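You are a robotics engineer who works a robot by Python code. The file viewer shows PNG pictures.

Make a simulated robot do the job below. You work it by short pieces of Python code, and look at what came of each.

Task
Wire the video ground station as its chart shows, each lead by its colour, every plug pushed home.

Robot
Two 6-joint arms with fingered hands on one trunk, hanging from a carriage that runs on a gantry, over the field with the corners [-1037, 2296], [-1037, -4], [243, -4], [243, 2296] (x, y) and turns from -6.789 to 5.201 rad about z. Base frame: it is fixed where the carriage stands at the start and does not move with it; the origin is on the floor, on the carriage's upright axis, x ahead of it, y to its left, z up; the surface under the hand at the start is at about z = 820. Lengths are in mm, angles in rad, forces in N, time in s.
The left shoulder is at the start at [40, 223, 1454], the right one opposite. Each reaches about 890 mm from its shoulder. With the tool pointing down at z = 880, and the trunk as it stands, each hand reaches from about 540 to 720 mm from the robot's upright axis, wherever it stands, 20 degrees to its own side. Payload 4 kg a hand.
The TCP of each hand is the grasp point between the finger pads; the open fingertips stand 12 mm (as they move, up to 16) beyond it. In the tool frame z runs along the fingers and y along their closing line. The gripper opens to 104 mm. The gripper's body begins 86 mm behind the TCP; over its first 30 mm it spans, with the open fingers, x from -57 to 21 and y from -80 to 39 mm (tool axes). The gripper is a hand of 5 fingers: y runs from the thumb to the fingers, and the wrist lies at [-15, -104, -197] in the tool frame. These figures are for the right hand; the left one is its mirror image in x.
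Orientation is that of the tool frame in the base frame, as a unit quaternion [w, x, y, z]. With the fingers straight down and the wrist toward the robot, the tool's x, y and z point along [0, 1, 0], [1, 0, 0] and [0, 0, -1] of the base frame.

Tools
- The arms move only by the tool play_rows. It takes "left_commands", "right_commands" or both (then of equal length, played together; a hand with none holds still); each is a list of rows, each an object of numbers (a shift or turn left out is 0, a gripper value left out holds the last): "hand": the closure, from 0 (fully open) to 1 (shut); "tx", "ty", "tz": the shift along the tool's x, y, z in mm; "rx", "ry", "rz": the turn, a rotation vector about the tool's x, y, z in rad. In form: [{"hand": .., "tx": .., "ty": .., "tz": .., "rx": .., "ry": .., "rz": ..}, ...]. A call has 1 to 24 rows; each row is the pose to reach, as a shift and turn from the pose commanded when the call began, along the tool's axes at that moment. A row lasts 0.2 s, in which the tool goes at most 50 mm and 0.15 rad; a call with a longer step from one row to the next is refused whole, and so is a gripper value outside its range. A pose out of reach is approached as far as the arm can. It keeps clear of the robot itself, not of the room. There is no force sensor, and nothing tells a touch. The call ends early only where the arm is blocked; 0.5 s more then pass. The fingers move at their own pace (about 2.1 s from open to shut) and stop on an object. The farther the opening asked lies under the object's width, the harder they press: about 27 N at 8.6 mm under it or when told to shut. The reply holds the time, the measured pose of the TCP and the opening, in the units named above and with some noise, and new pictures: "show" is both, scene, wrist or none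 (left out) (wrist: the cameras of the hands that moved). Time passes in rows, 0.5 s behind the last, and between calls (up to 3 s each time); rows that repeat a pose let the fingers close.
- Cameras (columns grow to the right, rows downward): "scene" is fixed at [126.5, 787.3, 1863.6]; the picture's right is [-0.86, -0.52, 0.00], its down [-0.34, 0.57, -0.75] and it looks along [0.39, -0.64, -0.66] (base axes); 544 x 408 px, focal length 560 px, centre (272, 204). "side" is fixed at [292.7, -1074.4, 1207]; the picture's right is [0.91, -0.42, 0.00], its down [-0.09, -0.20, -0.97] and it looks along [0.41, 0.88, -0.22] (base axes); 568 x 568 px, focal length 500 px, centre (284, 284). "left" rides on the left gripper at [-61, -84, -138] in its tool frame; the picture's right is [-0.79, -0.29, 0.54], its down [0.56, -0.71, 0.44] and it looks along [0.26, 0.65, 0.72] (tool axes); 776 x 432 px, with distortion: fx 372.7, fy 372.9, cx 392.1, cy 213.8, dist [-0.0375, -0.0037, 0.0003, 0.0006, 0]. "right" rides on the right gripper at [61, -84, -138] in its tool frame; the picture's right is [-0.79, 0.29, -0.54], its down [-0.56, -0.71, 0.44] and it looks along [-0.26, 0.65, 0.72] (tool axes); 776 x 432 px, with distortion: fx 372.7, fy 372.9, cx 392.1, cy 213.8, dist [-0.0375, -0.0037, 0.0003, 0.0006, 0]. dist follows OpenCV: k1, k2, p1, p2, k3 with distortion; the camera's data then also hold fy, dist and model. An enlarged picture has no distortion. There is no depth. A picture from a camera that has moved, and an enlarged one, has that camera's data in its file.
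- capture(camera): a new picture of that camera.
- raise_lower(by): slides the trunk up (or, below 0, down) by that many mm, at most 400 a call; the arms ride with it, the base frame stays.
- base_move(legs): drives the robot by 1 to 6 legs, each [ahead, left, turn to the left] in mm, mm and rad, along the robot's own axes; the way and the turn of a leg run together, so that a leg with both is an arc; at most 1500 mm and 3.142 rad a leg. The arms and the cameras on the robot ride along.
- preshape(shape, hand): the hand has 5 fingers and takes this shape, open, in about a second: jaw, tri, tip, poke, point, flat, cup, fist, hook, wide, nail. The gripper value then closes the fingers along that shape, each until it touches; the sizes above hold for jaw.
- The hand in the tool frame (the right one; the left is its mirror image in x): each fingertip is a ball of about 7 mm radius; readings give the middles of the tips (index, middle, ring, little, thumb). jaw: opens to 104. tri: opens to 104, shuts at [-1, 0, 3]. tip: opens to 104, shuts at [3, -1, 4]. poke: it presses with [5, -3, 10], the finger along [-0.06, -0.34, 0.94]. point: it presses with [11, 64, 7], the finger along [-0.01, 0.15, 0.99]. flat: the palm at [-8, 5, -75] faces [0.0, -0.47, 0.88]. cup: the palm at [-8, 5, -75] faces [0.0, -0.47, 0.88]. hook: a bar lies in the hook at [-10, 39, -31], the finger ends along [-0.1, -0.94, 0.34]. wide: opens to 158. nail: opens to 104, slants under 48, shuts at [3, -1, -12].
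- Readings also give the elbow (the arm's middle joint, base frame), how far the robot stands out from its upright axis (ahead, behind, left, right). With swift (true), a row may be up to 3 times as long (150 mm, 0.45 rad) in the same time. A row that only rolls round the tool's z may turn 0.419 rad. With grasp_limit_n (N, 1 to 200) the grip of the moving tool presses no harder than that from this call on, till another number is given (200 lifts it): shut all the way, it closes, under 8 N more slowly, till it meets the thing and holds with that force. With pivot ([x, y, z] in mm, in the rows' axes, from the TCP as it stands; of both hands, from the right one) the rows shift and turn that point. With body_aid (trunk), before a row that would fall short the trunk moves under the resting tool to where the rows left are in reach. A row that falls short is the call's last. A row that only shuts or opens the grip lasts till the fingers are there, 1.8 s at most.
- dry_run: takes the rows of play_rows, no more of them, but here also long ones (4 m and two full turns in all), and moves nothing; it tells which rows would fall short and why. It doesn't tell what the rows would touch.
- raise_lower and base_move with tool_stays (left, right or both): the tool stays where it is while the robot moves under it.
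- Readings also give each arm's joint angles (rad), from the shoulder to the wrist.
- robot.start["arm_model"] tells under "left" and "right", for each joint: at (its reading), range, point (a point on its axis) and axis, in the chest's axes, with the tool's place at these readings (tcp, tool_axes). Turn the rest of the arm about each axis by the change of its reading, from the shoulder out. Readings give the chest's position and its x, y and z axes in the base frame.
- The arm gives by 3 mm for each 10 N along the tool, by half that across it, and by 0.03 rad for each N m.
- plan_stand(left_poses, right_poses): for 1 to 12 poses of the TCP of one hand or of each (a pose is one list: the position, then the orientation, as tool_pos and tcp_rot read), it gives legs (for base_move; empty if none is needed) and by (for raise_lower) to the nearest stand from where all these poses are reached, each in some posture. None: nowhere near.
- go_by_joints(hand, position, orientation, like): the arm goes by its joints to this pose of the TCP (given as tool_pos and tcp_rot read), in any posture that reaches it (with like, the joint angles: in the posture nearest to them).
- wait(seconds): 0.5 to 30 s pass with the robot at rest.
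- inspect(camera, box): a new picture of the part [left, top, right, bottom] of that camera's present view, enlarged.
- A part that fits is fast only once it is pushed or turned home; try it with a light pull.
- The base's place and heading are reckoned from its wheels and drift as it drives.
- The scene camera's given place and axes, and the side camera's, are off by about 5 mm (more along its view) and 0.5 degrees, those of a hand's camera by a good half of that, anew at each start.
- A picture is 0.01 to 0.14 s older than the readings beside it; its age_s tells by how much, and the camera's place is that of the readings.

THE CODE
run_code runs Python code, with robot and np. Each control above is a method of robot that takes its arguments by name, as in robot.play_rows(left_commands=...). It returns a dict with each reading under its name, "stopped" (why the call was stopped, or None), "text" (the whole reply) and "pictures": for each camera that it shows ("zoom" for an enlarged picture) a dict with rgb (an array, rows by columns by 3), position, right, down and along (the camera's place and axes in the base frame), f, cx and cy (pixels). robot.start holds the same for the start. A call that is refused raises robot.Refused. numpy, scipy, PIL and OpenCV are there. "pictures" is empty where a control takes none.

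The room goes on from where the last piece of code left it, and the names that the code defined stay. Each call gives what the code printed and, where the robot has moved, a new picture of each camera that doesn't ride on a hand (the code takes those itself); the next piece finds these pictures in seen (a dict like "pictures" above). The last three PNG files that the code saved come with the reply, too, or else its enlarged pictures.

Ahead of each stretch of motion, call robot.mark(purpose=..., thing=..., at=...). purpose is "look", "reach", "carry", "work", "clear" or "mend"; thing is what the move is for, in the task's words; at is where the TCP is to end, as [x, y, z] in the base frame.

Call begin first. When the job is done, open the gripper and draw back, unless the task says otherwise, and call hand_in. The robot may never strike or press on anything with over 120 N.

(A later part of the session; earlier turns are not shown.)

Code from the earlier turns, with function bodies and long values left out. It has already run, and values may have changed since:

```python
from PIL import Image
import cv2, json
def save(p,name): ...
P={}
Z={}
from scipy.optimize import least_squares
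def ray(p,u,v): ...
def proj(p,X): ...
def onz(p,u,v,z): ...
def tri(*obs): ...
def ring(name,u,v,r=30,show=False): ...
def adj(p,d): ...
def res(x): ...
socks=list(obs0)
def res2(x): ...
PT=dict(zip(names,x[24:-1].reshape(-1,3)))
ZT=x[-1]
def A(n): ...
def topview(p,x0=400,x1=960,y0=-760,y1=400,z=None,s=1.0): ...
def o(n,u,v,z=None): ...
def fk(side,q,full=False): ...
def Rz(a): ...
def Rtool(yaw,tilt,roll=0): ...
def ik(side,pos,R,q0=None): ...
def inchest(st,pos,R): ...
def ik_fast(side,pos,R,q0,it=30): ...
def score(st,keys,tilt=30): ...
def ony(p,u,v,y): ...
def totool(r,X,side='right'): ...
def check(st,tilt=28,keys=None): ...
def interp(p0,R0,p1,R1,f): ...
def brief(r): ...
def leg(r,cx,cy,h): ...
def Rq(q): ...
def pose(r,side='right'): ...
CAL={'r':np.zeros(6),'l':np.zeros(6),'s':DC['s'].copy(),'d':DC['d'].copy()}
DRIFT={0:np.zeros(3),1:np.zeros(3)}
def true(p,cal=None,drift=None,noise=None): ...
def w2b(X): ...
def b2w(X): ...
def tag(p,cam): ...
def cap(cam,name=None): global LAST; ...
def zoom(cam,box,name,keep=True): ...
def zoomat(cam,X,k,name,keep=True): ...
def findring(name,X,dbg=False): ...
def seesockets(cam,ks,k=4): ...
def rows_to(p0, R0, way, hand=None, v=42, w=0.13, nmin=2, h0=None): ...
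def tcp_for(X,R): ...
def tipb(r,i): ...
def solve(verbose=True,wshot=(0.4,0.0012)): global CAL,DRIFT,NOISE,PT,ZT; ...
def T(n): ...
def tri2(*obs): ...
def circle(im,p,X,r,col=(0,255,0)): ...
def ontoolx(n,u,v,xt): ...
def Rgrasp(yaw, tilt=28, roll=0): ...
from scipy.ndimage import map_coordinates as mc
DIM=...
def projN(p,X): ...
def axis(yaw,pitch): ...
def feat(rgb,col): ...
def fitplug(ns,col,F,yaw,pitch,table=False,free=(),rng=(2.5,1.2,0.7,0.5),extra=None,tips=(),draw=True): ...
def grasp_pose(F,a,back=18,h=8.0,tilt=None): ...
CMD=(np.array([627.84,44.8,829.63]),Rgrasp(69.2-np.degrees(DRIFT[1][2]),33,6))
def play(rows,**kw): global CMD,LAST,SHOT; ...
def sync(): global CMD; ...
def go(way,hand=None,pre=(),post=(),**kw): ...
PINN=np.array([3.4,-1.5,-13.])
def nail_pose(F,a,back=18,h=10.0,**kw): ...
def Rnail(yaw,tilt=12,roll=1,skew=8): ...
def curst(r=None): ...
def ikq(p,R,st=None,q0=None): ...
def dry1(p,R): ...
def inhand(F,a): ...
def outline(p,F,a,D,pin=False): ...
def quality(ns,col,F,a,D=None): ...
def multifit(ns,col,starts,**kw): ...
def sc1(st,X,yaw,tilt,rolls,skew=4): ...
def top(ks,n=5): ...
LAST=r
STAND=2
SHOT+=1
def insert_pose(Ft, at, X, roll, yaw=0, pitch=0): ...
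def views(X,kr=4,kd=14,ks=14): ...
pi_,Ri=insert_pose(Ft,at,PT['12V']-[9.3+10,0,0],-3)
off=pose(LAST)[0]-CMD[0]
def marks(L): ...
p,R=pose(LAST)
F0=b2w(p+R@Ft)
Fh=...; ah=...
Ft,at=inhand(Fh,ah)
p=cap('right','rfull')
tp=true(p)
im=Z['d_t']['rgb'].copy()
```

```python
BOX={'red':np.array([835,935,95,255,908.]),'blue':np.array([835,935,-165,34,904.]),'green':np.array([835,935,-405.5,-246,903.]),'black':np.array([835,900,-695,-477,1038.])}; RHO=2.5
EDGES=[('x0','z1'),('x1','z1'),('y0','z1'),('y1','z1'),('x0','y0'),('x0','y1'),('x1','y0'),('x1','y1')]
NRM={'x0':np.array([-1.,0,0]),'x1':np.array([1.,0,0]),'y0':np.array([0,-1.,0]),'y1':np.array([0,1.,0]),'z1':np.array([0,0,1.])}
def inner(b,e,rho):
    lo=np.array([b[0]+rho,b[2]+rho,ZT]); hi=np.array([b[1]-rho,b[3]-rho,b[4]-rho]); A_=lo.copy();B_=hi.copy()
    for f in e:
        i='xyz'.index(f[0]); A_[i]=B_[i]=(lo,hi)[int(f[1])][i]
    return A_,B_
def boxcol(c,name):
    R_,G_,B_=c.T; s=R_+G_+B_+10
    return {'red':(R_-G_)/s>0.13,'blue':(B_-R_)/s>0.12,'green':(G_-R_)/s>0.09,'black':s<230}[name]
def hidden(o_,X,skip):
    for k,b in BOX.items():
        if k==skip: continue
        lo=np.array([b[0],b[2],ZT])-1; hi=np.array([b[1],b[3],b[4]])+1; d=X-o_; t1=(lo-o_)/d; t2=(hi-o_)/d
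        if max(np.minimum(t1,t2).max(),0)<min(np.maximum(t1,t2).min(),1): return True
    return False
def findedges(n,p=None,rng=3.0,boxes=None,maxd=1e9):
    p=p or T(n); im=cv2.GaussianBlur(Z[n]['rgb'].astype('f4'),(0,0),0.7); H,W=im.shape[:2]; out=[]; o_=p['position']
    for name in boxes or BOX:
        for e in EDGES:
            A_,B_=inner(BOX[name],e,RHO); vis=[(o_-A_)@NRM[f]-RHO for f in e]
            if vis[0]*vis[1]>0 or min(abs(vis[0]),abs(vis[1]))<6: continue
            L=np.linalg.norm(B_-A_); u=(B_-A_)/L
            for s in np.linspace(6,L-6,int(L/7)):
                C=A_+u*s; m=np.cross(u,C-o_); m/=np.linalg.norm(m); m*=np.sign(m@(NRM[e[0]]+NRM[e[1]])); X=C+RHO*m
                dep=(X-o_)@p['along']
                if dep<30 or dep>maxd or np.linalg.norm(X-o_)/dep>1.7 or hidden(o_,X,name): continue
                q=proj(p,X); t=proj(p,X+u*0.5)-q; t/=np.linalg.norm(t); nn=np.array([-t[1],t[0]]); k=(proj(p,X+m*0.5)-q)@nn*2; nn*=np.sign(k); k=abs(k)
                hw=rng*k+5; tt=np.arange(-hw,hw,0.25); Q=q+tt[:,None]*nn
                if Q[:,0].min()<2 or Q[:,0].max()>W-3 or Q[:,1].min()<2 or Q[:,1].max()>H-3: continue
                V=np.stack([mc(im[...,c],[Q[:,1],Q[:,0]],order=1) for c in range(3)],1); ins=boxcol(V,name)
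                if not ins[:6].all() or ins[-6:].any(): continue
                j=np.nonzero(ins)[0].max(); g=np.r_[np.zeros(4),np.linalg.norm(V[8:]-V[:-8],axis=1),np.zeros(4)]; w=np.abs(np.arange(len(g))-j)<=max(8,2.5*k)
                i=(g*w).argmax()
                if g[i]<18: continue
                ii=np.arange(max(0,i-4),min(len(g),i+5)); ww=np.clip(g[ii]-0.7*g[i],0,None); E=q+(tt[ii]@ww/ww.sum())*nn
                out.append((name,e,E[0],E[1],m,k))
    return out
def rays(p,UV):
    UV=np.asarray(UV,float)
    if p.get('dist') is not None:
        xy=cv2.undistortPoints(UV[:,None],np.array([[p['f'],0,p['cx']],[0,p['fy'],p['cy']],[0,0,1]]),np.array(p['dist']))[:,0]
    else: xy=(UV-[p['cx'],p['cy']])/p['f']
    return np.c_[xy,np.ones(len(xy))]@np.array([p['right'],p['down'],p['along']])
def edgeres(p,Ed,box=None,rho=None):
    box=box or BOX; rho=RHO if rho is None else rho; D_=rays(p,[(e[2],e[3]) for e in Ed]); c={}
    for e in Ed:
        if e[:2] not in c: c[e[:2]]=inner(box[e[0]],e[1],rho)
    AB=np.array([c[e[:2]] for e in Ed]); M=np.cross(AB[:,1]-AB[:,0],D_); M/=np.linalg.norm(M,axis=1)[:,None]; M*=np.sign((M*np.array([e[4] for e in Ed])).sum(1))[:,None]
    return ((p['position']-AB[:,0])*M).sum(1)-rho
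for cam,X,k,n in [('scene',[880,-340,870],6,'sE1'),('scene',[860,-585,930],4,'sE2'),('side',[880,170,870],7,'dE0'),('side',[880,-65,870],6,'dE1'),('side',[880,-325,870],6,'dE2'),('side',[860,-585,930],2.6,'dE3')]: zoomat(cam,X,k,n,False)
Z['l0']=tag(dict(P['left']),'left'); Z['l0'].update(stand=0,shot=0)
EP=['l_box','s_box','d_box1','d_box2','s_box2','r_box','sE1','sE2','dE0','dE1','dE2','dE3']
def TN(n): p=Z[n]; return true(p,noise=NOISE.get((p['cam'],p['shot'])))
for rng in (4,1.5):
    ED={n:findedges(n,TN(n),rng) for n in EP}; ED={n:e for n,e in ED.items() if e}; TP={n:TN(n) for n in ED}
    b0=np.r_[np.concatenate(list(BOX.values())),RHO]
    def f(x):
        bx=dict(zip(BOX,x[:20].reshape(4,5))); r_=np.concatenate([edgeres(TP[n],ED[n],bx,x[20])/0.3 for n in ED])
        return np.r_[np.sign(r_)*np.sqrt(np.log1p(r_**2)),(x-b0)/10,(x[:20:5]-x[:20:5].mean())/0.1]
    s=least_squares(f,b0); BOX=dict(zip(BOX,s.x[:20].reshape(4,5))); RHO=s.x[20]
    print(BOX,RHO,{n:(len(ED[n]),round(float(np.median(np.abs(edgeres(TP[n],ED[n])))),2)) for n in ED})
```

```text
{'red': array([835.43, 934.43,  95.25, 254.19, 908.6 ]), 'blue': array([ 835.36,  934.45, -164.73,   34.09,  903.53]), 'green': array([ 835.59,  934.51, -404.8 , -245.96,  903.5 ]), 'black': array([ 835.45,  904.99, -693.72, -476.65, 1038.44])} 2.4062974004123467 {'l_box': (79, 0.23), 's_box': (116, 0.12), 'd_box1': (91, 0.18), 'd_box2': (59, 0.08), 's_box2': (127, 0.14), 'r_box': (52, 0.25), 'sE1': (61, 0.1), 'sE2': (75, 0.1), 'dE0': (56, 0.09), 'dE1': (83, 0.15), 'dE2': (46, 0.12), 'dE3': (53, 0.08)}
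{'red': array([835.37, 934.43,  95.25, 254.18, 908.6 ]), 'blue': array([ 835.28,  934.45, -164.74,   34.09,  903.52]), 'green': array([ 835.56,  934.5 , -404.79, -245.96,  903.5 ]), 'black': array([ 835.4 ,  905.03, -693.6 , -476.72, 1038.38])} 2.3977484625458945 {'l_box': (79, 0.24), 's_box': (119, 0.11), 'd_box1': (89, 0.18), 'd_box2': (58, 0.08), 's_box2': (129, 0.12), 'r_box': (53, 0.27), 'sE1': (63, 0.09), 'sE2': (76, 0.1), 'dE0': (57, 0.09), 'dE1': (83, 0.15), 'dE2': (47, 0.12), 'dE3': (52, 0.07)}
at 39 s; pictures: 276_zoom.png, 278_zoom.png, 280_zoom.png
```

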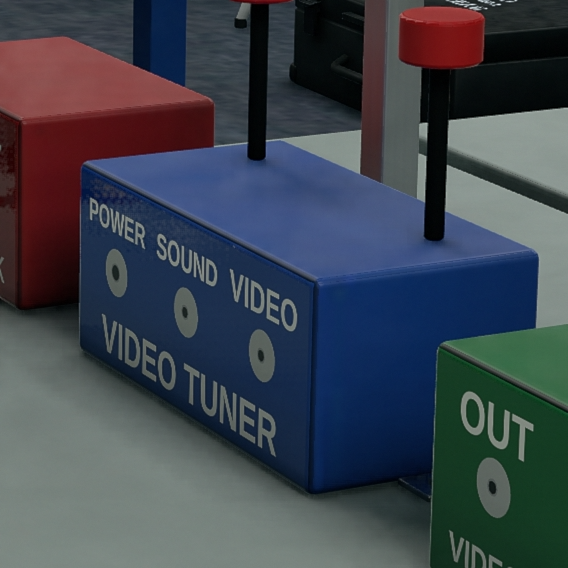

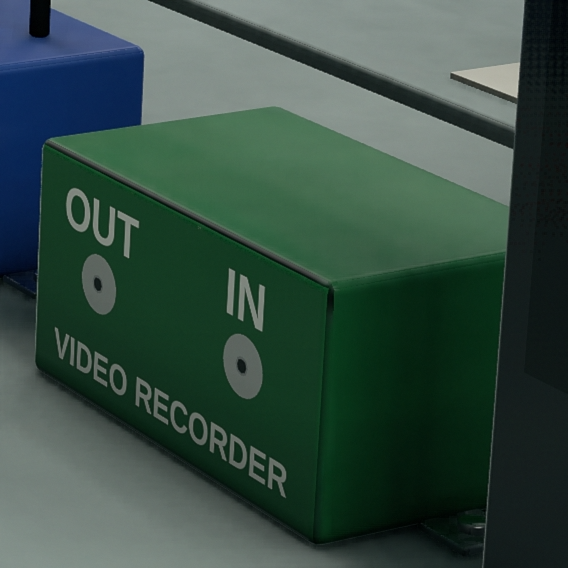

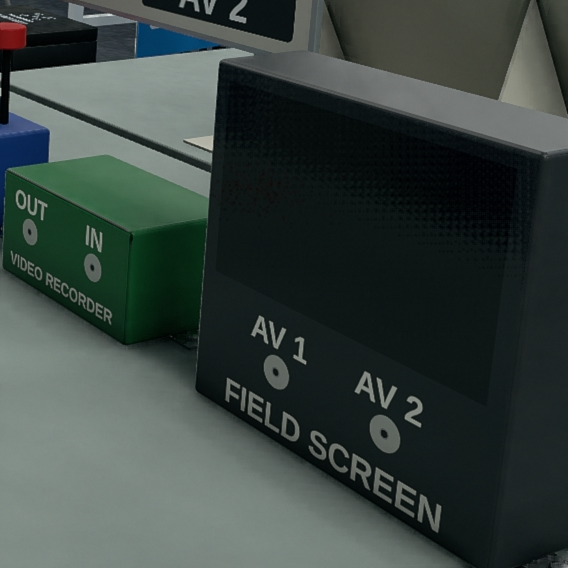

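```python
BOX={'red':np.array([834.9,934.9,94.7,254.7,909.]),'blue':np.array([834.9,934.9,-165.3,34.7,904.]),'green':np.array([834.9,934.9,-405.4,-245.4,904.]),'black':np.array([834.9,904.9,-694.1,-476.2,1038.9])}; RHO=2.5
print({k:PT[k].round(1).tolist() for k in socks})
FIX={}
def T(n):
    p=Z[n]; return true(p,noise=FIX.get((p['cam'],p['shot'])))
def placehand(rings=(),draw=True,x0=None):
    n=f'rf{SHOT}'; Z[n]=cap('right'); key=('r',SHOT); x=np.zeros(6) if x0 is None else np.array(x0); FIX[key]=x; RG=[]
    for rng in (6,3,1.2):
        Ed=findedges(n,T(n),rng,maxd=650)
        if rng==1.2:
            for sk in rings:
                m=f'r{SHOT}_{sk}'
                if zoomat('right',PT[sk],4,m,False) is None: continue
                f=findring(m,PT[sk])
                if f and f[2]>0.75 and 9.7<f[1]<10.7: RG.append((m,sk,f[0]))
        sg=np.array([max(0.15,0.5/e[5]) for e in Ed])
        def f(x):
            r_=(edgeres(true(Z[n],noise=x),Ed)+0.25/np.array([e[5] for e in Ed]))/sg if Ed else np.zeros(0)
            rr=[(proj(true(Z[m],noise=x),PT[sk])-c)/1.0 for m,sk,c in RG]
            return np.concatenate([np.sign(r_)*np.sqrt(np.log1p(r_**2))*0.6,x[:3]/3,x[3:]/0.006]+rr)
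        s=least_squares(f,x,x_scale=[1,1,1,.003,.003,.003]); x=s.x; FIX[key]=x
    C=np.linalg.inv(s.jac.T@s.jac); r_=edgeres(T(n),Ed) if Ed else np.zeros(1)
    p,R=pose(LAST); X=b2w(p); o_=true(Z[n])['position']; L=X-o_; sh=x[:3]+np.cross(x[3:],L); Jm=np.c_[np.eye(3),-np.array([[0,-L[2],L[1]],[L[2],0,-L[0]],[-L[1],L[0],0]])]
    print('hand view off by',x[:3],np.degrees(x[3:]),'at TCP',sh,'+-',np.sqrt(np.diag(Jm@C@Jm.T)),'edges',len(Ed),'median %.2f'%np.median(np.abs(r_)),'rings',[(sk,np.round(proj(T(m),PT[sk])-c,1).tolist()) for m,sk,c in RG])
    if draw:
        im=Z[n]['rgb'].copy()
        for e,q in zip(Ed,r_): cv2.circle(im,(int(e[2]*8),int(e[3]*8)),14,(0,255,0) if abs(q)<0.6 else (255,0,255),-1,cv2.LINE_AA,3)
        Image.fromarray(im).save('edges.png')
    return sh
sh=placehand()
Fh,ah=fitplug(['r_z','d_z'],'red',Fh,0,0,rng=(2.5,1.2,0.7,0.5),extra=marks([('d_z',329,300,6.75,1.5),('d_z',82,322,-38,2)]))
print('tip - socket',Fh+ah*9.5-PT['12V'])
```

```text
{'12V': [835.0, 134.6, 863.9], '5V': [835.1, 214.5, 863.9], 'POWER': [835.0, -3.5, 863.8], 'SOUND': [835.0, -65.5, 863.8], 'VIDEO': [835.0, -127.4, 863.8], 'OUT': [835.0, -285.5, 863.9], 'IN': [835.0, -365.5, 863.8], 'AV1': [835.0, -545.7, 863.8], 'AV2': [835.1, -625.7, 863.8]}
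hand view off by [3.7  1.24 0.14] [-0.02 -0.09 -0.05] at TCP [3.85 1.25 0.08] +- [0.14 0.36 0.45] edges 43 median 0.09 rings []
red face [819.24 134.96 860.51] yaw -0.5 pitch -0.8 {} tip [828.74 134.88 860.37] used [32, 43] inl 48 sd [0.05 0.05 0.05] [0.2  0.16]
tip - socket [-6.31  0.33 -3.48]
at 39 s; pictures: edges.png, r_z.png, d_z.png
```

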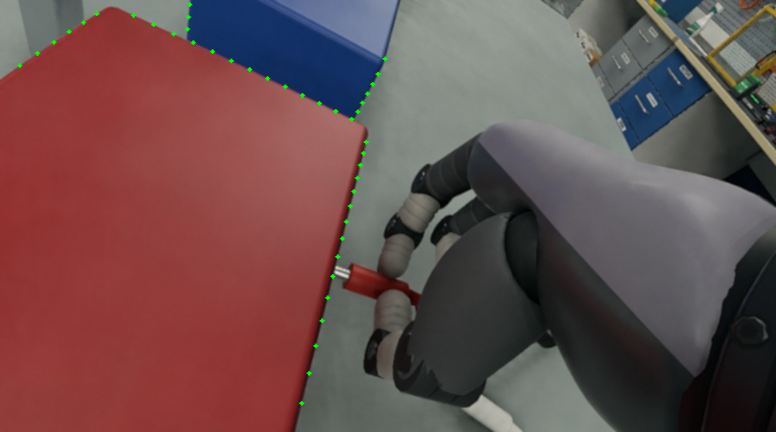

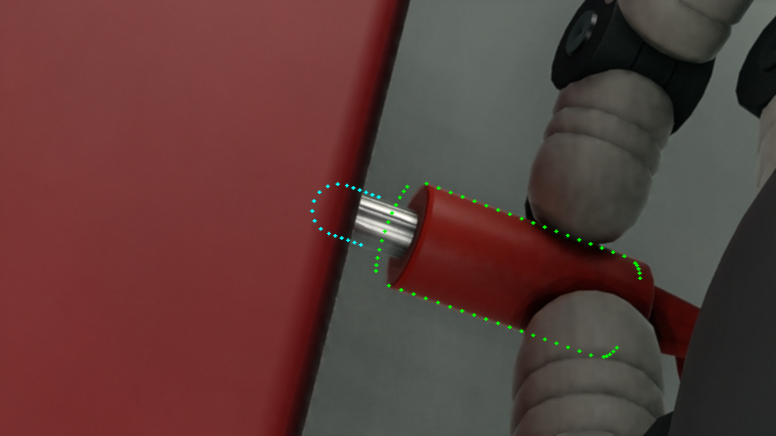

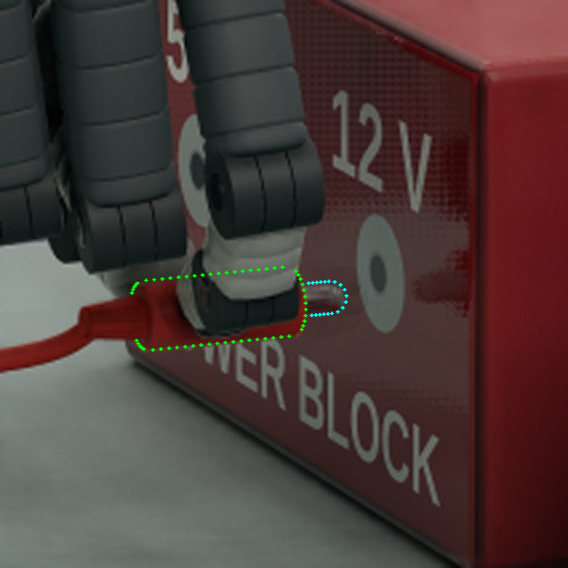

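```python
def placehand(rings=(),draw=False,x0=None,tiles=None):
    key=('r',SHOT); x=np.zeros(6) if x0 is None else np.array(x0); FIX[key]=x; RG=[]; ns=[]
    for i,(u,v) in enumerate(tiles or [(0,0),(200,0),(400,0),(0,140),(200,140),(0,286),(200,286)]):
        n=f'rt{i}'; zoom('right',[u,v,u+259,v+145],n,False); ns.append(n)
    for rng in (6,3,1.2):
        ED={n:findedges(n,T(n),rng,maxd=650) for n in ns}; ED={n:e for n,e in ED.items() if e}
        if rng==1.2:
            for sk in rings:
                m=f'r{SHOT}_{sk}'
                if zoomat('right',PT[sk],4,m,False) is None: continue
                f=findring(m,PT[sk])
                if f and f[2]>0.75 and 9.7<f[1]<10.7: RG.append((m,sk,f[0]))
        K=np.array([e[5] for n in ED for e in ED[n]])
        er=lambda x:np.concatenate([edgeres(true(Z[n],noise=x),ED[n]) for n in ED]+[np.zeros(0)])+0.6/K
        def f(x):
            r_=er(x)/np.maximum(0.15,1.0/K)
            rr=[(proj(true(Z[m],noise=x),PT[sk])-c)/1.0 for m,sk,c in RG]
            return np.concatenate([np.sign(r_)*np.sqrt(np.log1p(r_**2))*0.6,x[:3]/3,x[3:]/0.005]+rr)
        s=least_squares(f,x,x_scale=[1,1,1,.003,.003,.003]); x=s.x; FIX[key]=x
    C=np.linalg.inv(s.jac.T@s.jac); r_=er(x)
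    p,R=pose(LAST); X=b2w(p); o_=true(Z[ns[0]])['position']; L=X-o_; sh=x[:3]+np.cross(x[3:],L); Jm=np.c_[np.eye(3),-np.array([[0,-L[2],L[1]],[L[2],0,-L[0]],[-L[1],L[0],0]])]
    ks=[e[:2] for n in ED for e in ED[n]]
    print('hand view off by',x[:3],np.degrees(x[3:]),'at TCP',sh,'+-',np.sqrt(np.diag(Jm@C@Jm.T)),'rings',[(sk,np.round(proj(T(m),PT[sk])-c,1).tolist()) for m,sk,c in RG])
    print('  ',{k[0]+''.join(k[1]):(sum(q==k for q in ks),round(float(np.median([r for r,q in zip(r_,ks) if q==k])),2)) for k in set(ks)})
    return sh
sh=placehand(x0=FIX[('r',SHOT)])
Ed=findedges('r_z',T('r_z'),2); print(edgeres(T('r_z'),Ed))
Fh,ah=fitplug(['r_z','d_z'],'red',Fh,0,0,rng=(2.5,1.2,0.7,0.5),extra=marks([('d_z',329,300,6.75,1.5),('d_z',82,322,-38,2),('r_z',410,236,0,3)]))
print('tip - socket',Fh+ah*9.5-PT['12V'])
print(tri2(('r_z',410,236),('d_z',287,304)))
```

```text
hand view off by [3.78 0.98 0.05] [-0.01 -0.09 -0.01] at TCP [ 3.99  0.96 -0.02] +- [0.11 0.26 0.35] rings []
   {'bluex1y1': (4, -0.37), 'redx1z1': (7, 0.01), 'redy0z1': (16, 0.0), 'bluex0z1': (13, 0.0), 'bluex0y1': (5, -0.1), 'redx0z1': (16, 0.01)}
[-0.03 -0.03 -0.01 -0.03 -0.06 -0.03]
red face [819.11 134.78 860.59] yaw -0.4 pitch -0.8 {} tip [828.61 134.71 860.46] used [32, 43] inl 46 sd [0.05 0.05 0.05] [0.2  0.16]
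tip - socket [-6.44  0.16 -3.39]
(array([817.66, 134.58, 860.18]), array([0.27, 0.27]))
at 39 s; pictures: r_z.png, d_z.png
```

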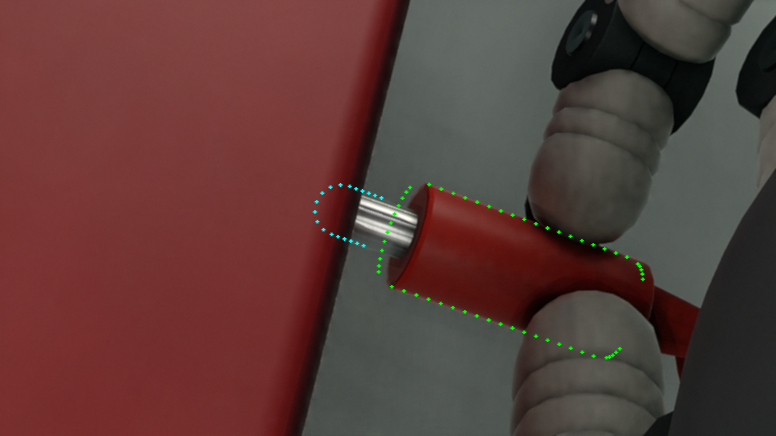

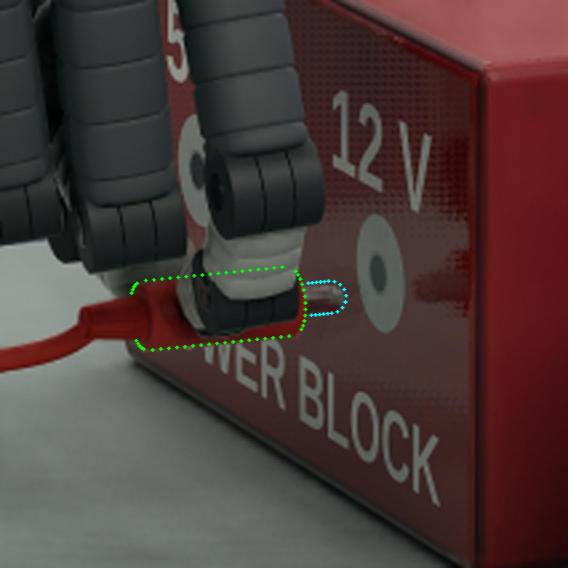

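```python
robot.mark(purpose='work',thing='red plug into 12 V',at=(pose(LAST)[0]+[18,0,3.4]).tolist())
def shift(d,**kw):
    d=Rz(-DRIFT[STAND][2])@np.array(d,float); return go([(CMD[0]+d,CMD[1])],**kw)
p_prev=pose(LAST)[0]; xp=FIX[('r',SHOT)].copy()
r=shift([5.5,0.2,3.4],v=4)
print('moved',pose(r)[0]-p_prev); F0=Fh+pose(r)[0]-p_prev
sh=placehand(x0=xp)
zoomat('right',F0-[8,0,0],4,'r_z'); zoomat('side',PT['12V']-[16,0,0],18,'d_z')
Fh,ah=fitplug(['r_z','d_z'],'red',F0,0,0,rng=(2,1.2,0.7,0.5))
print('tip - socket',Fh+ah*9.5-PT['12V'])
```

```text
2 rows
t 39.8 stopped None pos [800.6, 135.4, 858.7] rot [0.031, 0.994, -0.086, 0.057] open 5.3 
 tips [6.8, 8.7, -11.4] [-1.5, -11.9, -13.4] q [0.576, 0.175, 0.0, 0.82, -0.45, -1.787, 2.302] base [118.7, 219.2, 0.654] chest [121.0, 216.9, 1361.7]
 measured - commanded [-0.28  2.05  0.64] [ 0.    0.09 -0.31]
moved [4.9 2.3 2.9]
hand view off by [ 5.01  1.01 -0.2 ] [-0.11 -0.11 -0.14] at TCP [ 5.1   0.88 -0.16] +- [0.1  0.23 0.34] rings []
   {'bluex1y1': (5, -0.38), 'redx1z1': (8, 0.03), 'redy0z1': (16, 0.01), 'bluex0z1': (19, -0.0), 'bluex0y1': (5, -0.12), 'redx0z1': (13, 0.02)}
red face [825.17 135.64 863.97] yaw 1.1 pitch -0.2 {} tip [834.66 135.82 863.94] used [29, 40] inl 49 sd [0.06 0.05 0.05] [0.19 0.16]
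tip - socket [-0.39  1.27  0.08]
at 40 s; pictures: scene, side, r_z.png, d_z.png
```

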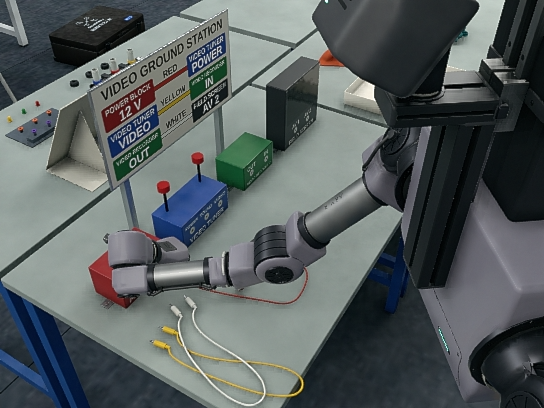

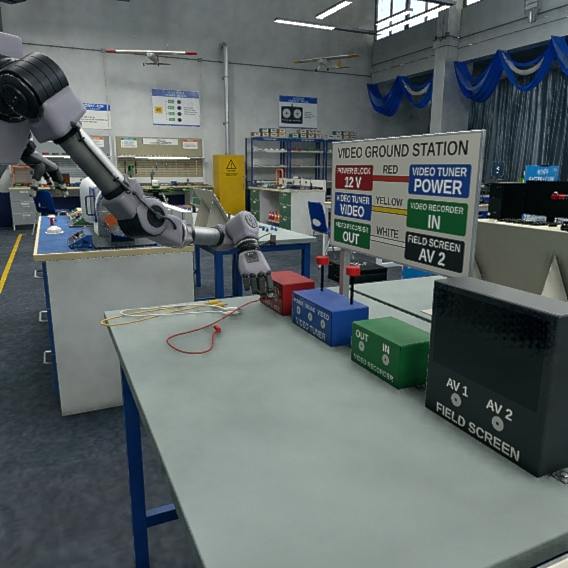

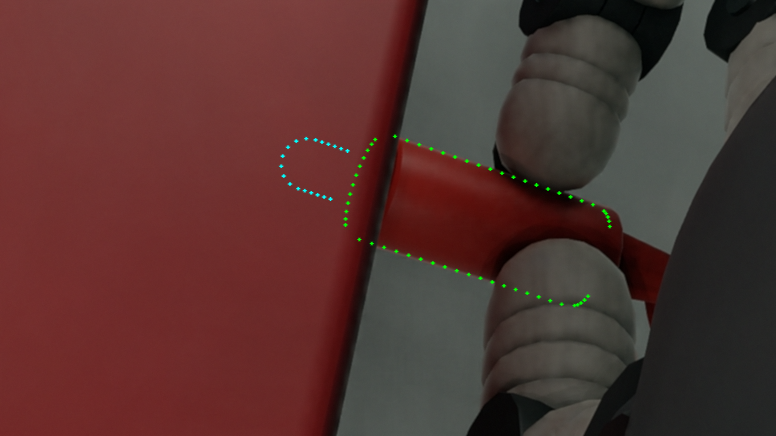

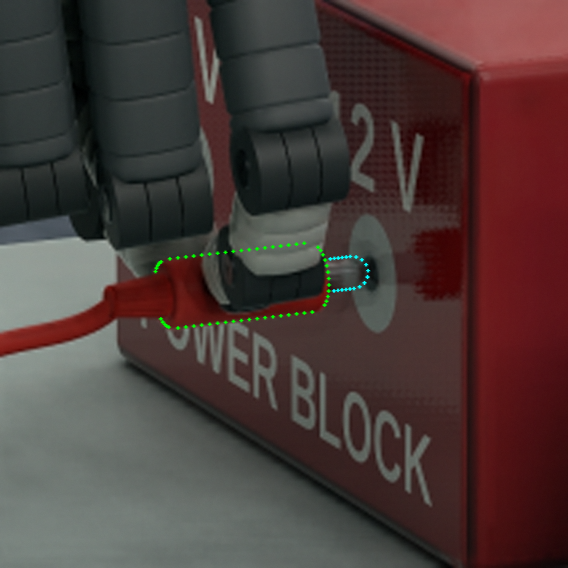

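```python
p_prev=pose(LAST)[0]; xp=FIX[('r',SHOT)].copy()
r=go([(CMD[0]+[2,-0.9,0],CMD[1]),(CMD[0]+[13,-0.9,0],CMD[1])],v=3.5)
print('moved',pose(r)[0]-p_prev)
zoomat('right',PT['12V']-[18,0,0],4,'r_z'); zoomat('side',PT['12V']-[16,0,0],18,'d_z')
def seatmark(n,sk,col):
    im=Z[n]['rgb'].copy()
    for q in outline(T(n),PT[sk],np.array([1.,0,0]),DIM[col])[0]: cv2.circle(im,(int(q[0]*8),int(q[1]*8)),8,(0,255,0),-1,cv2.LINE_AA,3)
    Image.fromarray(np.hstack([Z[n]['rgb'],im])).save(n+'.png')
seatmark('d_z','12V','red')
```

```text
5 rows
t 41.4 stopped None pos [814.3, 132.0, 859.0] rot [0.031, 0.994, -0.086, 0.057] open 0.1 
 tips [6.0, 4.2, -13.0] [1.1, -8.0, -12.8] q [0.63, 0.185, 0.0, 0.721, -0.449, -1.742, 2.307] base [118.7, 219.2, 0.654] chest [121.1, 216.8, 1361.7]
 measured - commanded [ 0.42 -0.45  0.94] [ 0.    0.09 -0.31]
moved [13.7 -3.4  0.3]
at 42 s; pictures: scene, side, r_z.png, d_z.png
```

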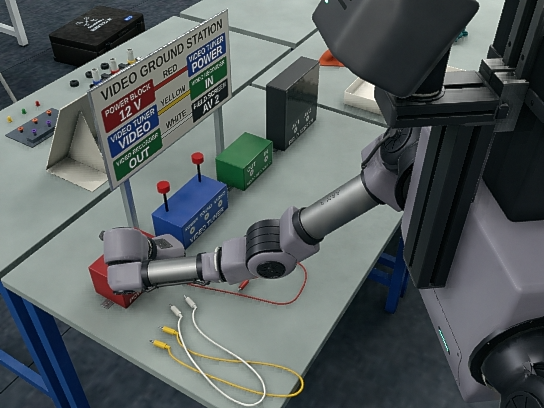

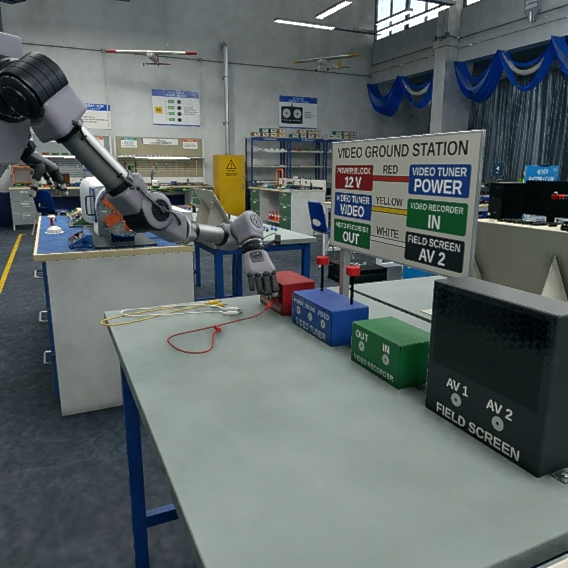

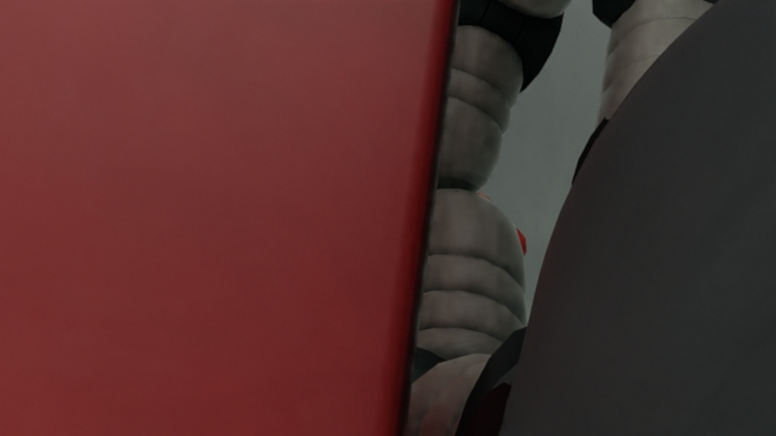

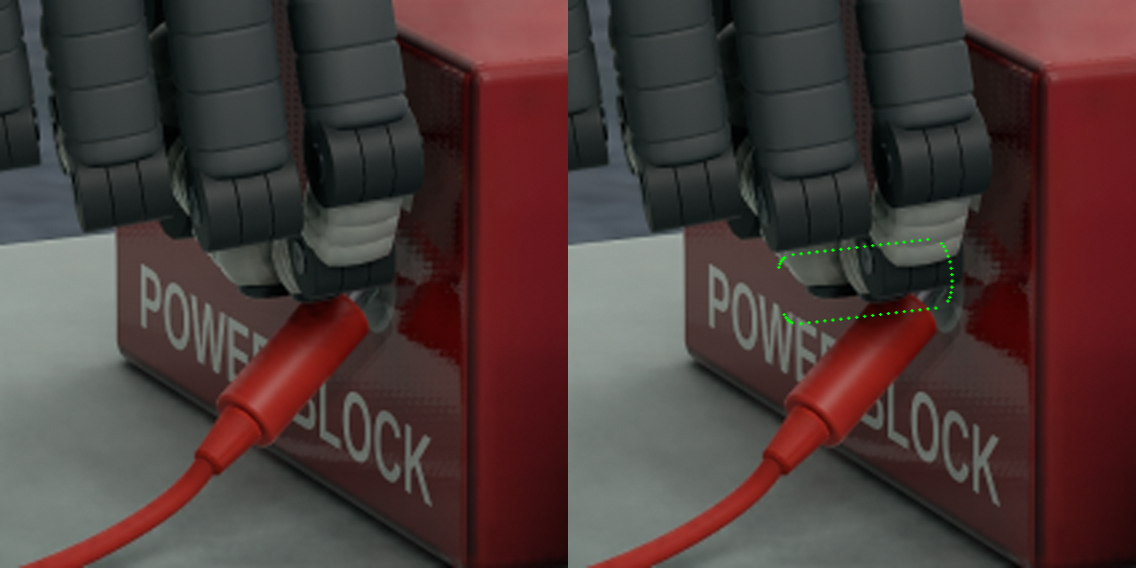

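```python
zoomat('side',PT['12V']-[16,0,10],20,'d_z',False)
im=Z['d_z']['rgb'].astype(float); Image.fromarray(np.clip((im/255)**0.7*255*1.15,0,255).astype('u1')).save('d_tb.png')
cap('right','right'); zoomat('side',[720,60,830],4,'d_w')
```

```text
at 42 s; pictures: d_tb.png, right.png, d_w.png
```

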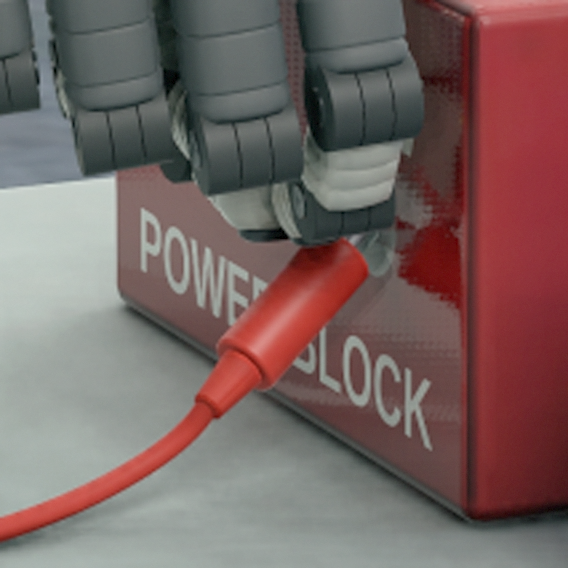

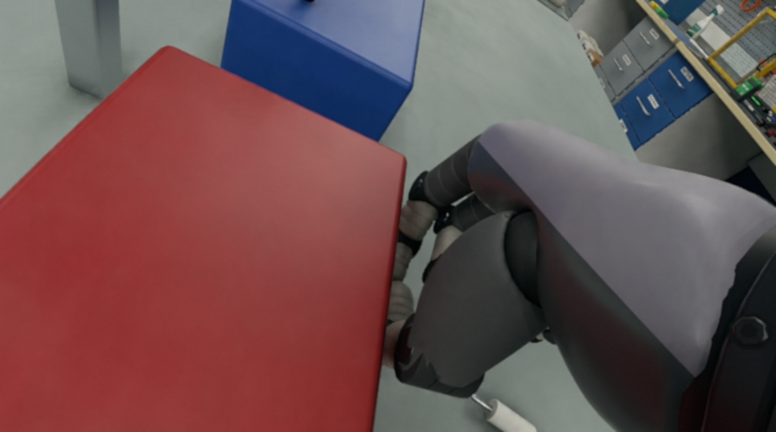

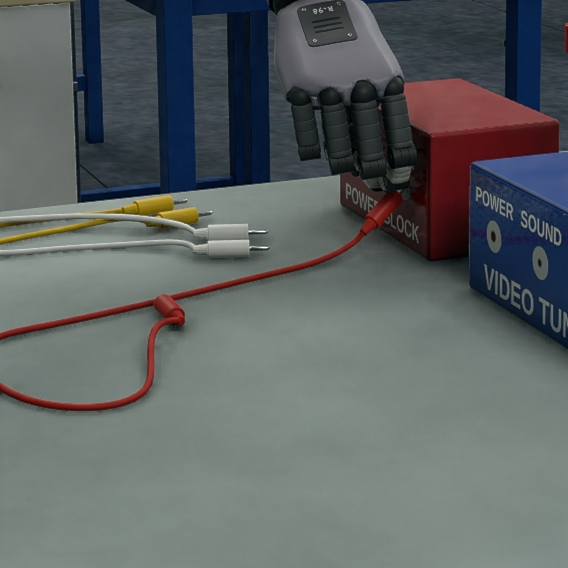

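```python
robot.mark(purpose='mend',thing='red plug at 12 V',at=[800,133,850])
xp=FIX[('r',SHOT-1)].copy()
X0=CMD[0]+CMD[1]@PINN
R1_=Rnail(0,28,-3,10)
r=go([(CMD[0]+[-7,0,2],CMD[1]),(X0+[-16,0,3]-R1_@PINN,R1_)],hand=lambda i,n:1.0 if i==0 else 0.74,v=6,w=0.1)
sh=placehand(x0=xp,rings=['12V'])
zoomat('right',PT['12V']-[16,0,12],3.5,'r_z'); zoomat('side',PT['12V']-[16,0,10],16,'d_z')
```

```text
7 rows
t 43.6 stopped None pos [803.3, 132.6, 862.1] rot [0.003, 0.967, -0.079, 0.243] open 26.7 
 tips [8.5, 19.4, -11.9] [0.1, -22.3, -13.2] q [0.342, 0.136, 0.0, 1.127, -0.62, -1.623, 2.519] base [118.7, 219.2, 0.654] chest [121.2, 216.9, 1361.7]
 measured - commanded [ 0.34 -0.12  0.93] [ 0.16  0.01 -0.05]
hand view off by [ 3.87 -1.45  0.35] [-0.02 -0.2   0.08] at TCP [ 4.53 -1.5   0.39] +- [1.05 0.83 0.91] rings []
   {'bluex1z1': (19, 0.0), 'bluex1y1': (10, -0.02), 'redx1z1': (9, 0.01), 'redy0z1': (15, 0.02)}
at 44 s; pictures: scene, side, r_z.png, d_z.png
```

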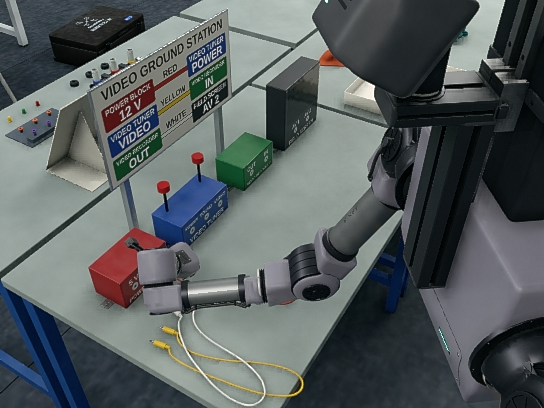

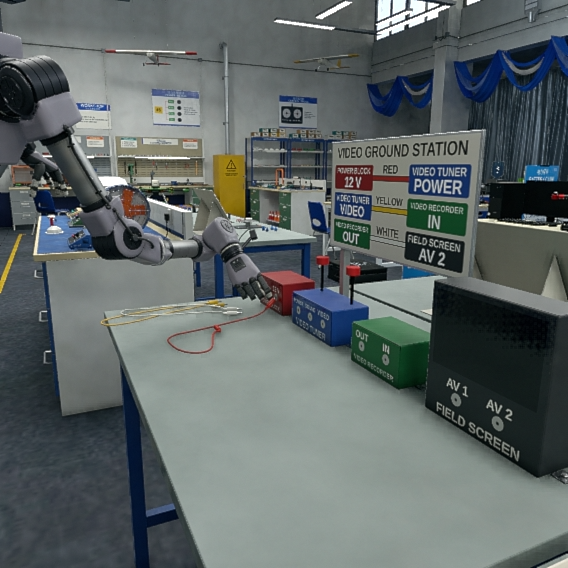

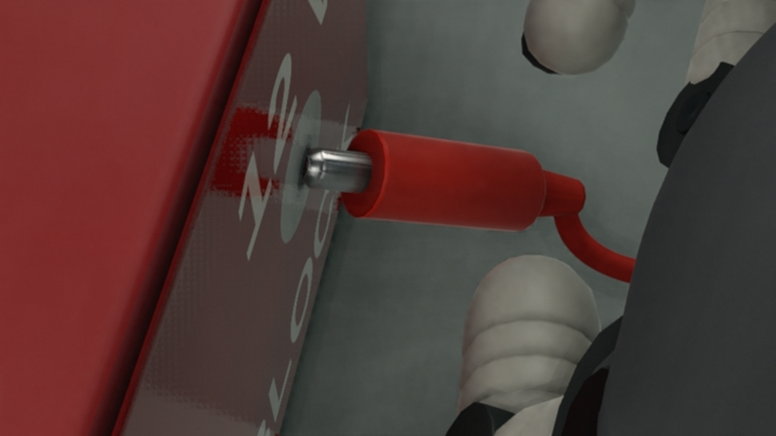

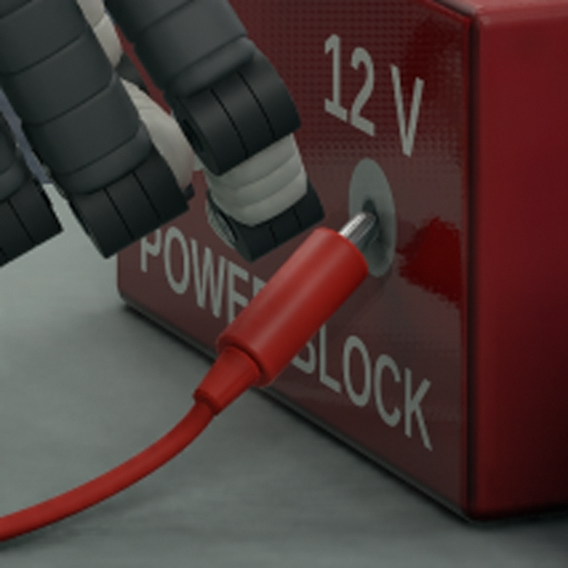

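```python
print(proj(T('r_z'),PT['12V']))
Fa,e=tri2(('r_z',363,174),('d_z',343,252)); Ba,e2=tri2(('r_z',538,190),('d_z',245,364)); print(Fa,e,Ba,e2,np.linalg.norm(Fa-Ba))
d=(Fa-Ba)/np.linalg.norm(Fa-Ba)
Fh,ah=fitplug(['r_z','d_z'],'red',Fa,np.degrees(np.arctan2(d[1],d[0])),np.degrees(np.arcsin(d[2])),rng=(1.5,1,0.6,0.5))
print('tip - socket',Fh+ah*9.5-PT['12V'])
def htrue(Xt):
    # true place of a point given in tool axes, by the placed hand view
    p,R=pose(LAST); X=b2w(p+R@np.array(Xt)); x=FIX.get(('r',SHOT),np.zeros(6)); o_=b2w(p+R@[61,-84,-138.])
    return X+x[:3]+np.cross(x[3:],X-o_)
for n in ('r_z','d_z'):
    im=np.array(Image.open(n+'.png'))
    for i in (0,4): circle(im,T(n),htrue(LAST['right_fingertips'][i]),7,(255,255,0))
    Image.fromarray(im).save(n+'.png')
```

```text
[302.68 170.66]
[828.06 131.05 859.11] [0.22 0.22] [804.75 121.04 844.47] [0.98 0.98] 29.288165045541984
red face [828.08 130.9  859.15] yaw 21.1 pitch 31.3 {} tip [835.65 133.83 864.08] used [51, 56] inl 59 sd [0.05 0.04 0.05] [0.16 0.16]
tip - socket [ 0.6  -0.72  0.22]
at 44 s; pictures: r_z.png, d_z.png
```

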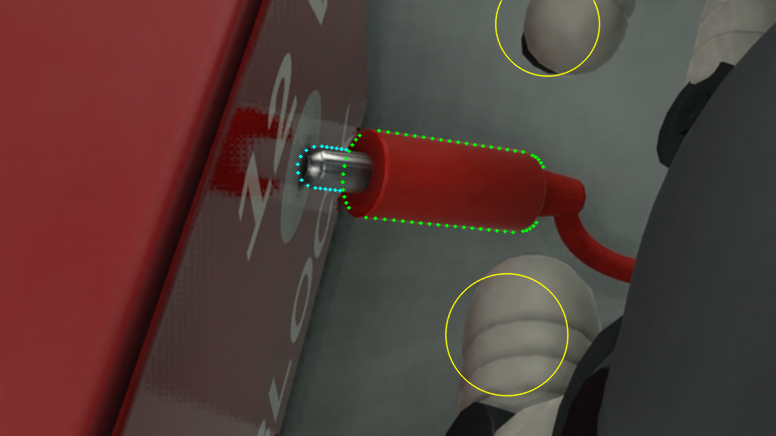

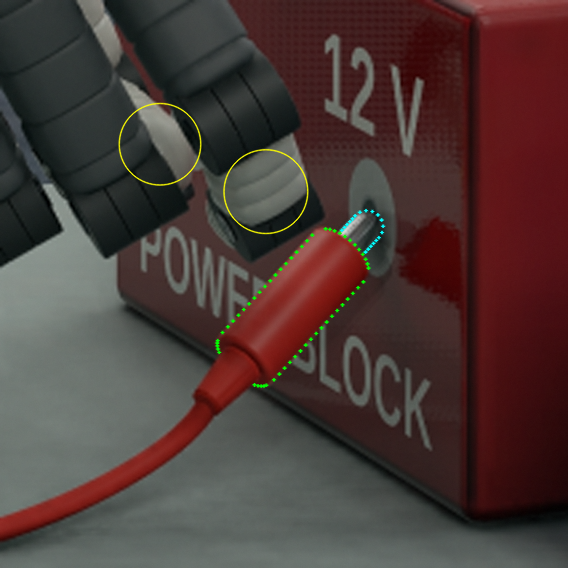

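```python
print(CAL['r'][:3],np.degrees(CAL['r'][3:]),DRIFT)
Rc=np.array([[-0.79,0.29,-0.54],[-0.56,-0.71,0.44],[-0.26,0.65,0.72]])
M0=np.array([P['right']['right'],P['right']['down'],P['right']['along']]); R00=Rq(robot.start['right_tcp_rot']); Rc=M0@R00; U_,_,V_=np.linalg.svd(Rc); Rc=U_@V_
Pc=R00.T@(P['right']['position']-robot.start['right_tool_pos']); print(Rc,Pc)
Pc=np.array([61,-84,-138.])
def intool(n):
    # the picture's camera in tool axes
    p={k:v for k,v in Z[n].items()}; p.update(position=Pc,right=Rc[0],down=Rc[1],along=Rc[2])
    return adj(p,np.r_[Rc.T@CAL['r'][:3],Rc.T@CAL['r'][3:]])
def ballfit(n,u,v,r,arc):
    g=cv2.GaussianBlur(Z[n]['rgb'].astype('f4'),(0,0),1.0); c=np.array([u,v,r],float)
    for it,w in enumerate((12,6,4)):
        E=[]
        for t in np.radians(np.linspace(*arc,30)):
            rr=np.arange(c[2]-w,c[2]+w,0.25); V=np.stack([mc(g[...,k],[c[1]+rr*np.sin(t),c[0]+rr*np.cos(t)],order=1) for k in range(3)],1)
            V=np.c_[V,3*(V[:,0]-V[:,1])]; i=np.linalg.norm(V[10:]-V[:-10],axis=1).argmax()+5; E.append([c[0]+rr[i]*np.cos(t),c[1]+rr[i]*np.sin(t)])
        E=np.array(E); c=least_squares(lambda z:np.linalg.norm(E-z[:2],axis=1)-z[2],c,loss='cauchy').x
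    return c
for n,I_,T_ in [('r_z0',(449,155,50,(0,200)),(441,297,58,(180,360))),('r_z',(577,22,52,(0,170)),(530,318,63,(180,350)))]:
    p=intool(n); out=[]
    for b in (I_,T_):
        c=ballfit(n,*b); X=onz(p,c[0],c[1],-12.6); out.append(X); print(n,c,X,'radius %.2f'%(c[2]/p['f']*((X-p['position'])@p['along'])))
    d=out[0]-out[1]; print('  mid',(out[0]+out[1])/2,'skew %.1f'%np.degrees(np.arctan2(d[0],d[1])),np.linalg.norm(d))
```

```text
[ 3.94 -3.91 -2.61] [ 0.03 -0.13  0.13] {0: array([0., 0., 0.]), 1: array([ 0.72,  1.02, -0.  ]), 2: array([-0.29,  2.33, -0.  ])}
[[-0.79  0.29 -0.54]
 [-0.56 -0.71  0.44]
 [-0.26  0.65  0.72]] [  62.19  -83.49 -137.19]
r_z0 [446.51 155.36  46.51] [  4.58  13.31 -12.6 ] radius 7.16
r_z0 [443.25 295.05  54.41] [ -2.32  -7.51 -12.6 ] radius 7.80
  mid [  1.13   2.9  -12.6 ] skew 18.3 21.939030620170012
r_z [569.13  17.94  57.37] [  6.67  23.68 -12.6 ] radius 7.85
r_z [532.53 319.47  65.15] [ -2.34 -17.17 -12.6 ] radius 7.70
  mid [  2.17   3.26 -12.6 ] skew 12.4 41.8330712898908
at 44 s; pictures: none, as the robot has not moved
```

```python
Xth=htrue([-2.34,-17.17,-12.6]); Xin=htrue([5.8,23.5,-12.6]); print(Xth,Xin)
zoomat('side',(Xth+Xin)/2,22,'d_t',False)
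im=np.clip((Z['d_t']['rgb']/255.)**0.7*255*1.15,0,255).astype('u1'); im=cv2.resize(im,None,fx=1.5,fy=1.5,interpolation=cv2.INTER_CUBIC); im2=im.copy()
p=dict(T('d_t')); p.update(f=p['f']*1.5,cx=p['cx']*1.5+.25,cy=p['cy']*1.5+.25)
circle(im2,p,Xth,7.75,(255,255,0)); circle(im2,p,Xin,7.15,(255,255,0))
Image.fromarray(np.hstack([im[150:650,150:700],im2[150:650,150:700]])).save('d_tb.png')
```

```text
[802.24 151.26 873.02] [803.07 109.87 875.54]
at 44 s; pictures: d_tb.png
```

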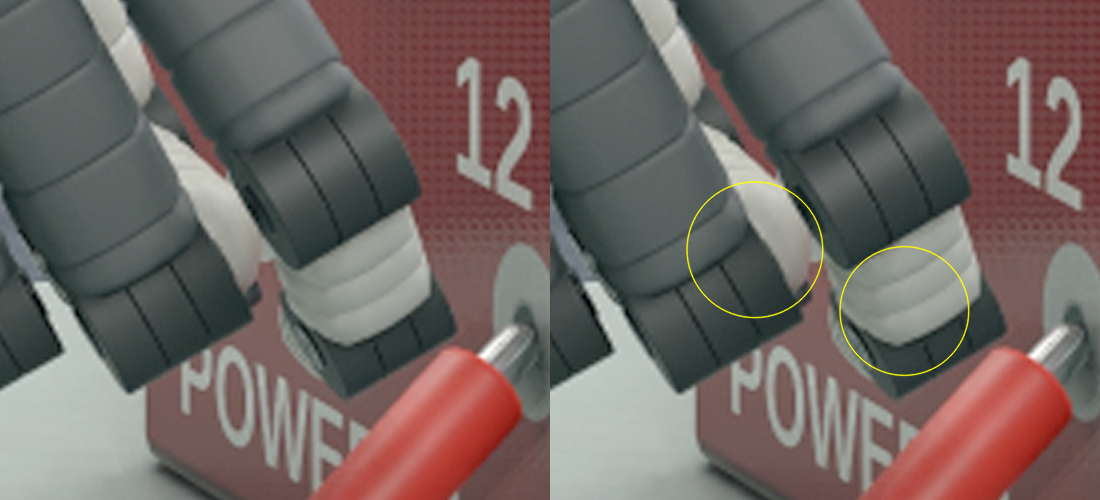

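```python
PINC=np.array([1.3,3.3,-12.0])
def cmd_for(Xtrue,R,off): return w2b(np.array(Xtrue)-off)-R@PINC
def offset(): return htrue(PINC)-b2w(CMD[0]+CMD[1]@PINC)
off=offset()-[0.5,0,0]; print('true - commanded',off)
yaw=np.degrees(np.arctan2(ah[1],ah[0])); Rg=Rnail(yaw,42,0,15); Xg=Fh-18*ah; up=np.array([0,0,1.])-ah*ah[2]; up/=np.linalg.norm(up)
xp=FIX[('r',SHOT)].copy()
r=go([(cmd_for(Xg+up*17,Rg,off),Rg),(cmd_for(Xg,Rg,off),Rg)],hand=0.77,v=7,w=0.11)
sh=placehand(x0=xp,rings=['12V','5V','POWER'])
zoomat('right',PT['12V']-[16,0,12],3.5,'r_z'); zoomat('side',PT['12V']-[22,8,10],16,'d_z')
Fh,ah=fitplug(['r_z','d_z'],'red',Fh,yaw,31,rng=(1.5,1,0.6,0.5))
def pinch_vs(F,a):
    w=htrue(PINC)-F; up=np.array([0,0,1.])-a*a[2]; up/=np.linalg.norm(up); print('pinch: behind face %.1f, above axis %.1f, left of axis %.1f'%(-w@a,w@up,w@np.cross(up,a)))
pinch_vs(Fh,ah)
```

```text
true - commanded [ 4.32 -1.66  1.28]
9 rows
t 45.7 stopped None pos [816.0, 131.5, 840.6] rot [-0.111, 0.932, 0.05, 0.342] open 22.7 
 tips [8.6, 17.6, -12.1] [-0.1, -19.9, -13.2] q [0.105, 0.201, 0.0, 1.304, -0.597, -1.18, 2.534] base [118.7, 219.1, 0.654] chest [121.1, 216.8, 1361.7]
 measured - commanded [0.43 0.71 1.25] [-0.01 -0.15 -0.01]
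hand view off by [ 2.37 -0.59  1.11] [ 0.16 -0.27 -0.1 ] at TCP [ 3.04 -0.25  1.25] +- [0.26 0.16 0.35] rings [('12V', [-1.3, 0.9]), ('POWER', [0.0, 0.7])]
   {'bluex1y1': (8, -0.5), 'redx1z1': (15, 0.1), 'redy0z1': (19, -0.23), 'redx0y0': (8, -0.32), 'bluex1z1': (4, -0.18)}
red face [828.08 131.4  859.14] yaw 20.6 pitch 29.8 {} tip [835.8  134.31 863.86] used [53, 3] inl 41 sd [0.29 0.09 0.3 ] [0.9  1.69]
pinch: behind face 17.7, above axis 0.7, left of axis 1.7
at 46 s; pictures: scene, side, r_z.png, d_z.png
```

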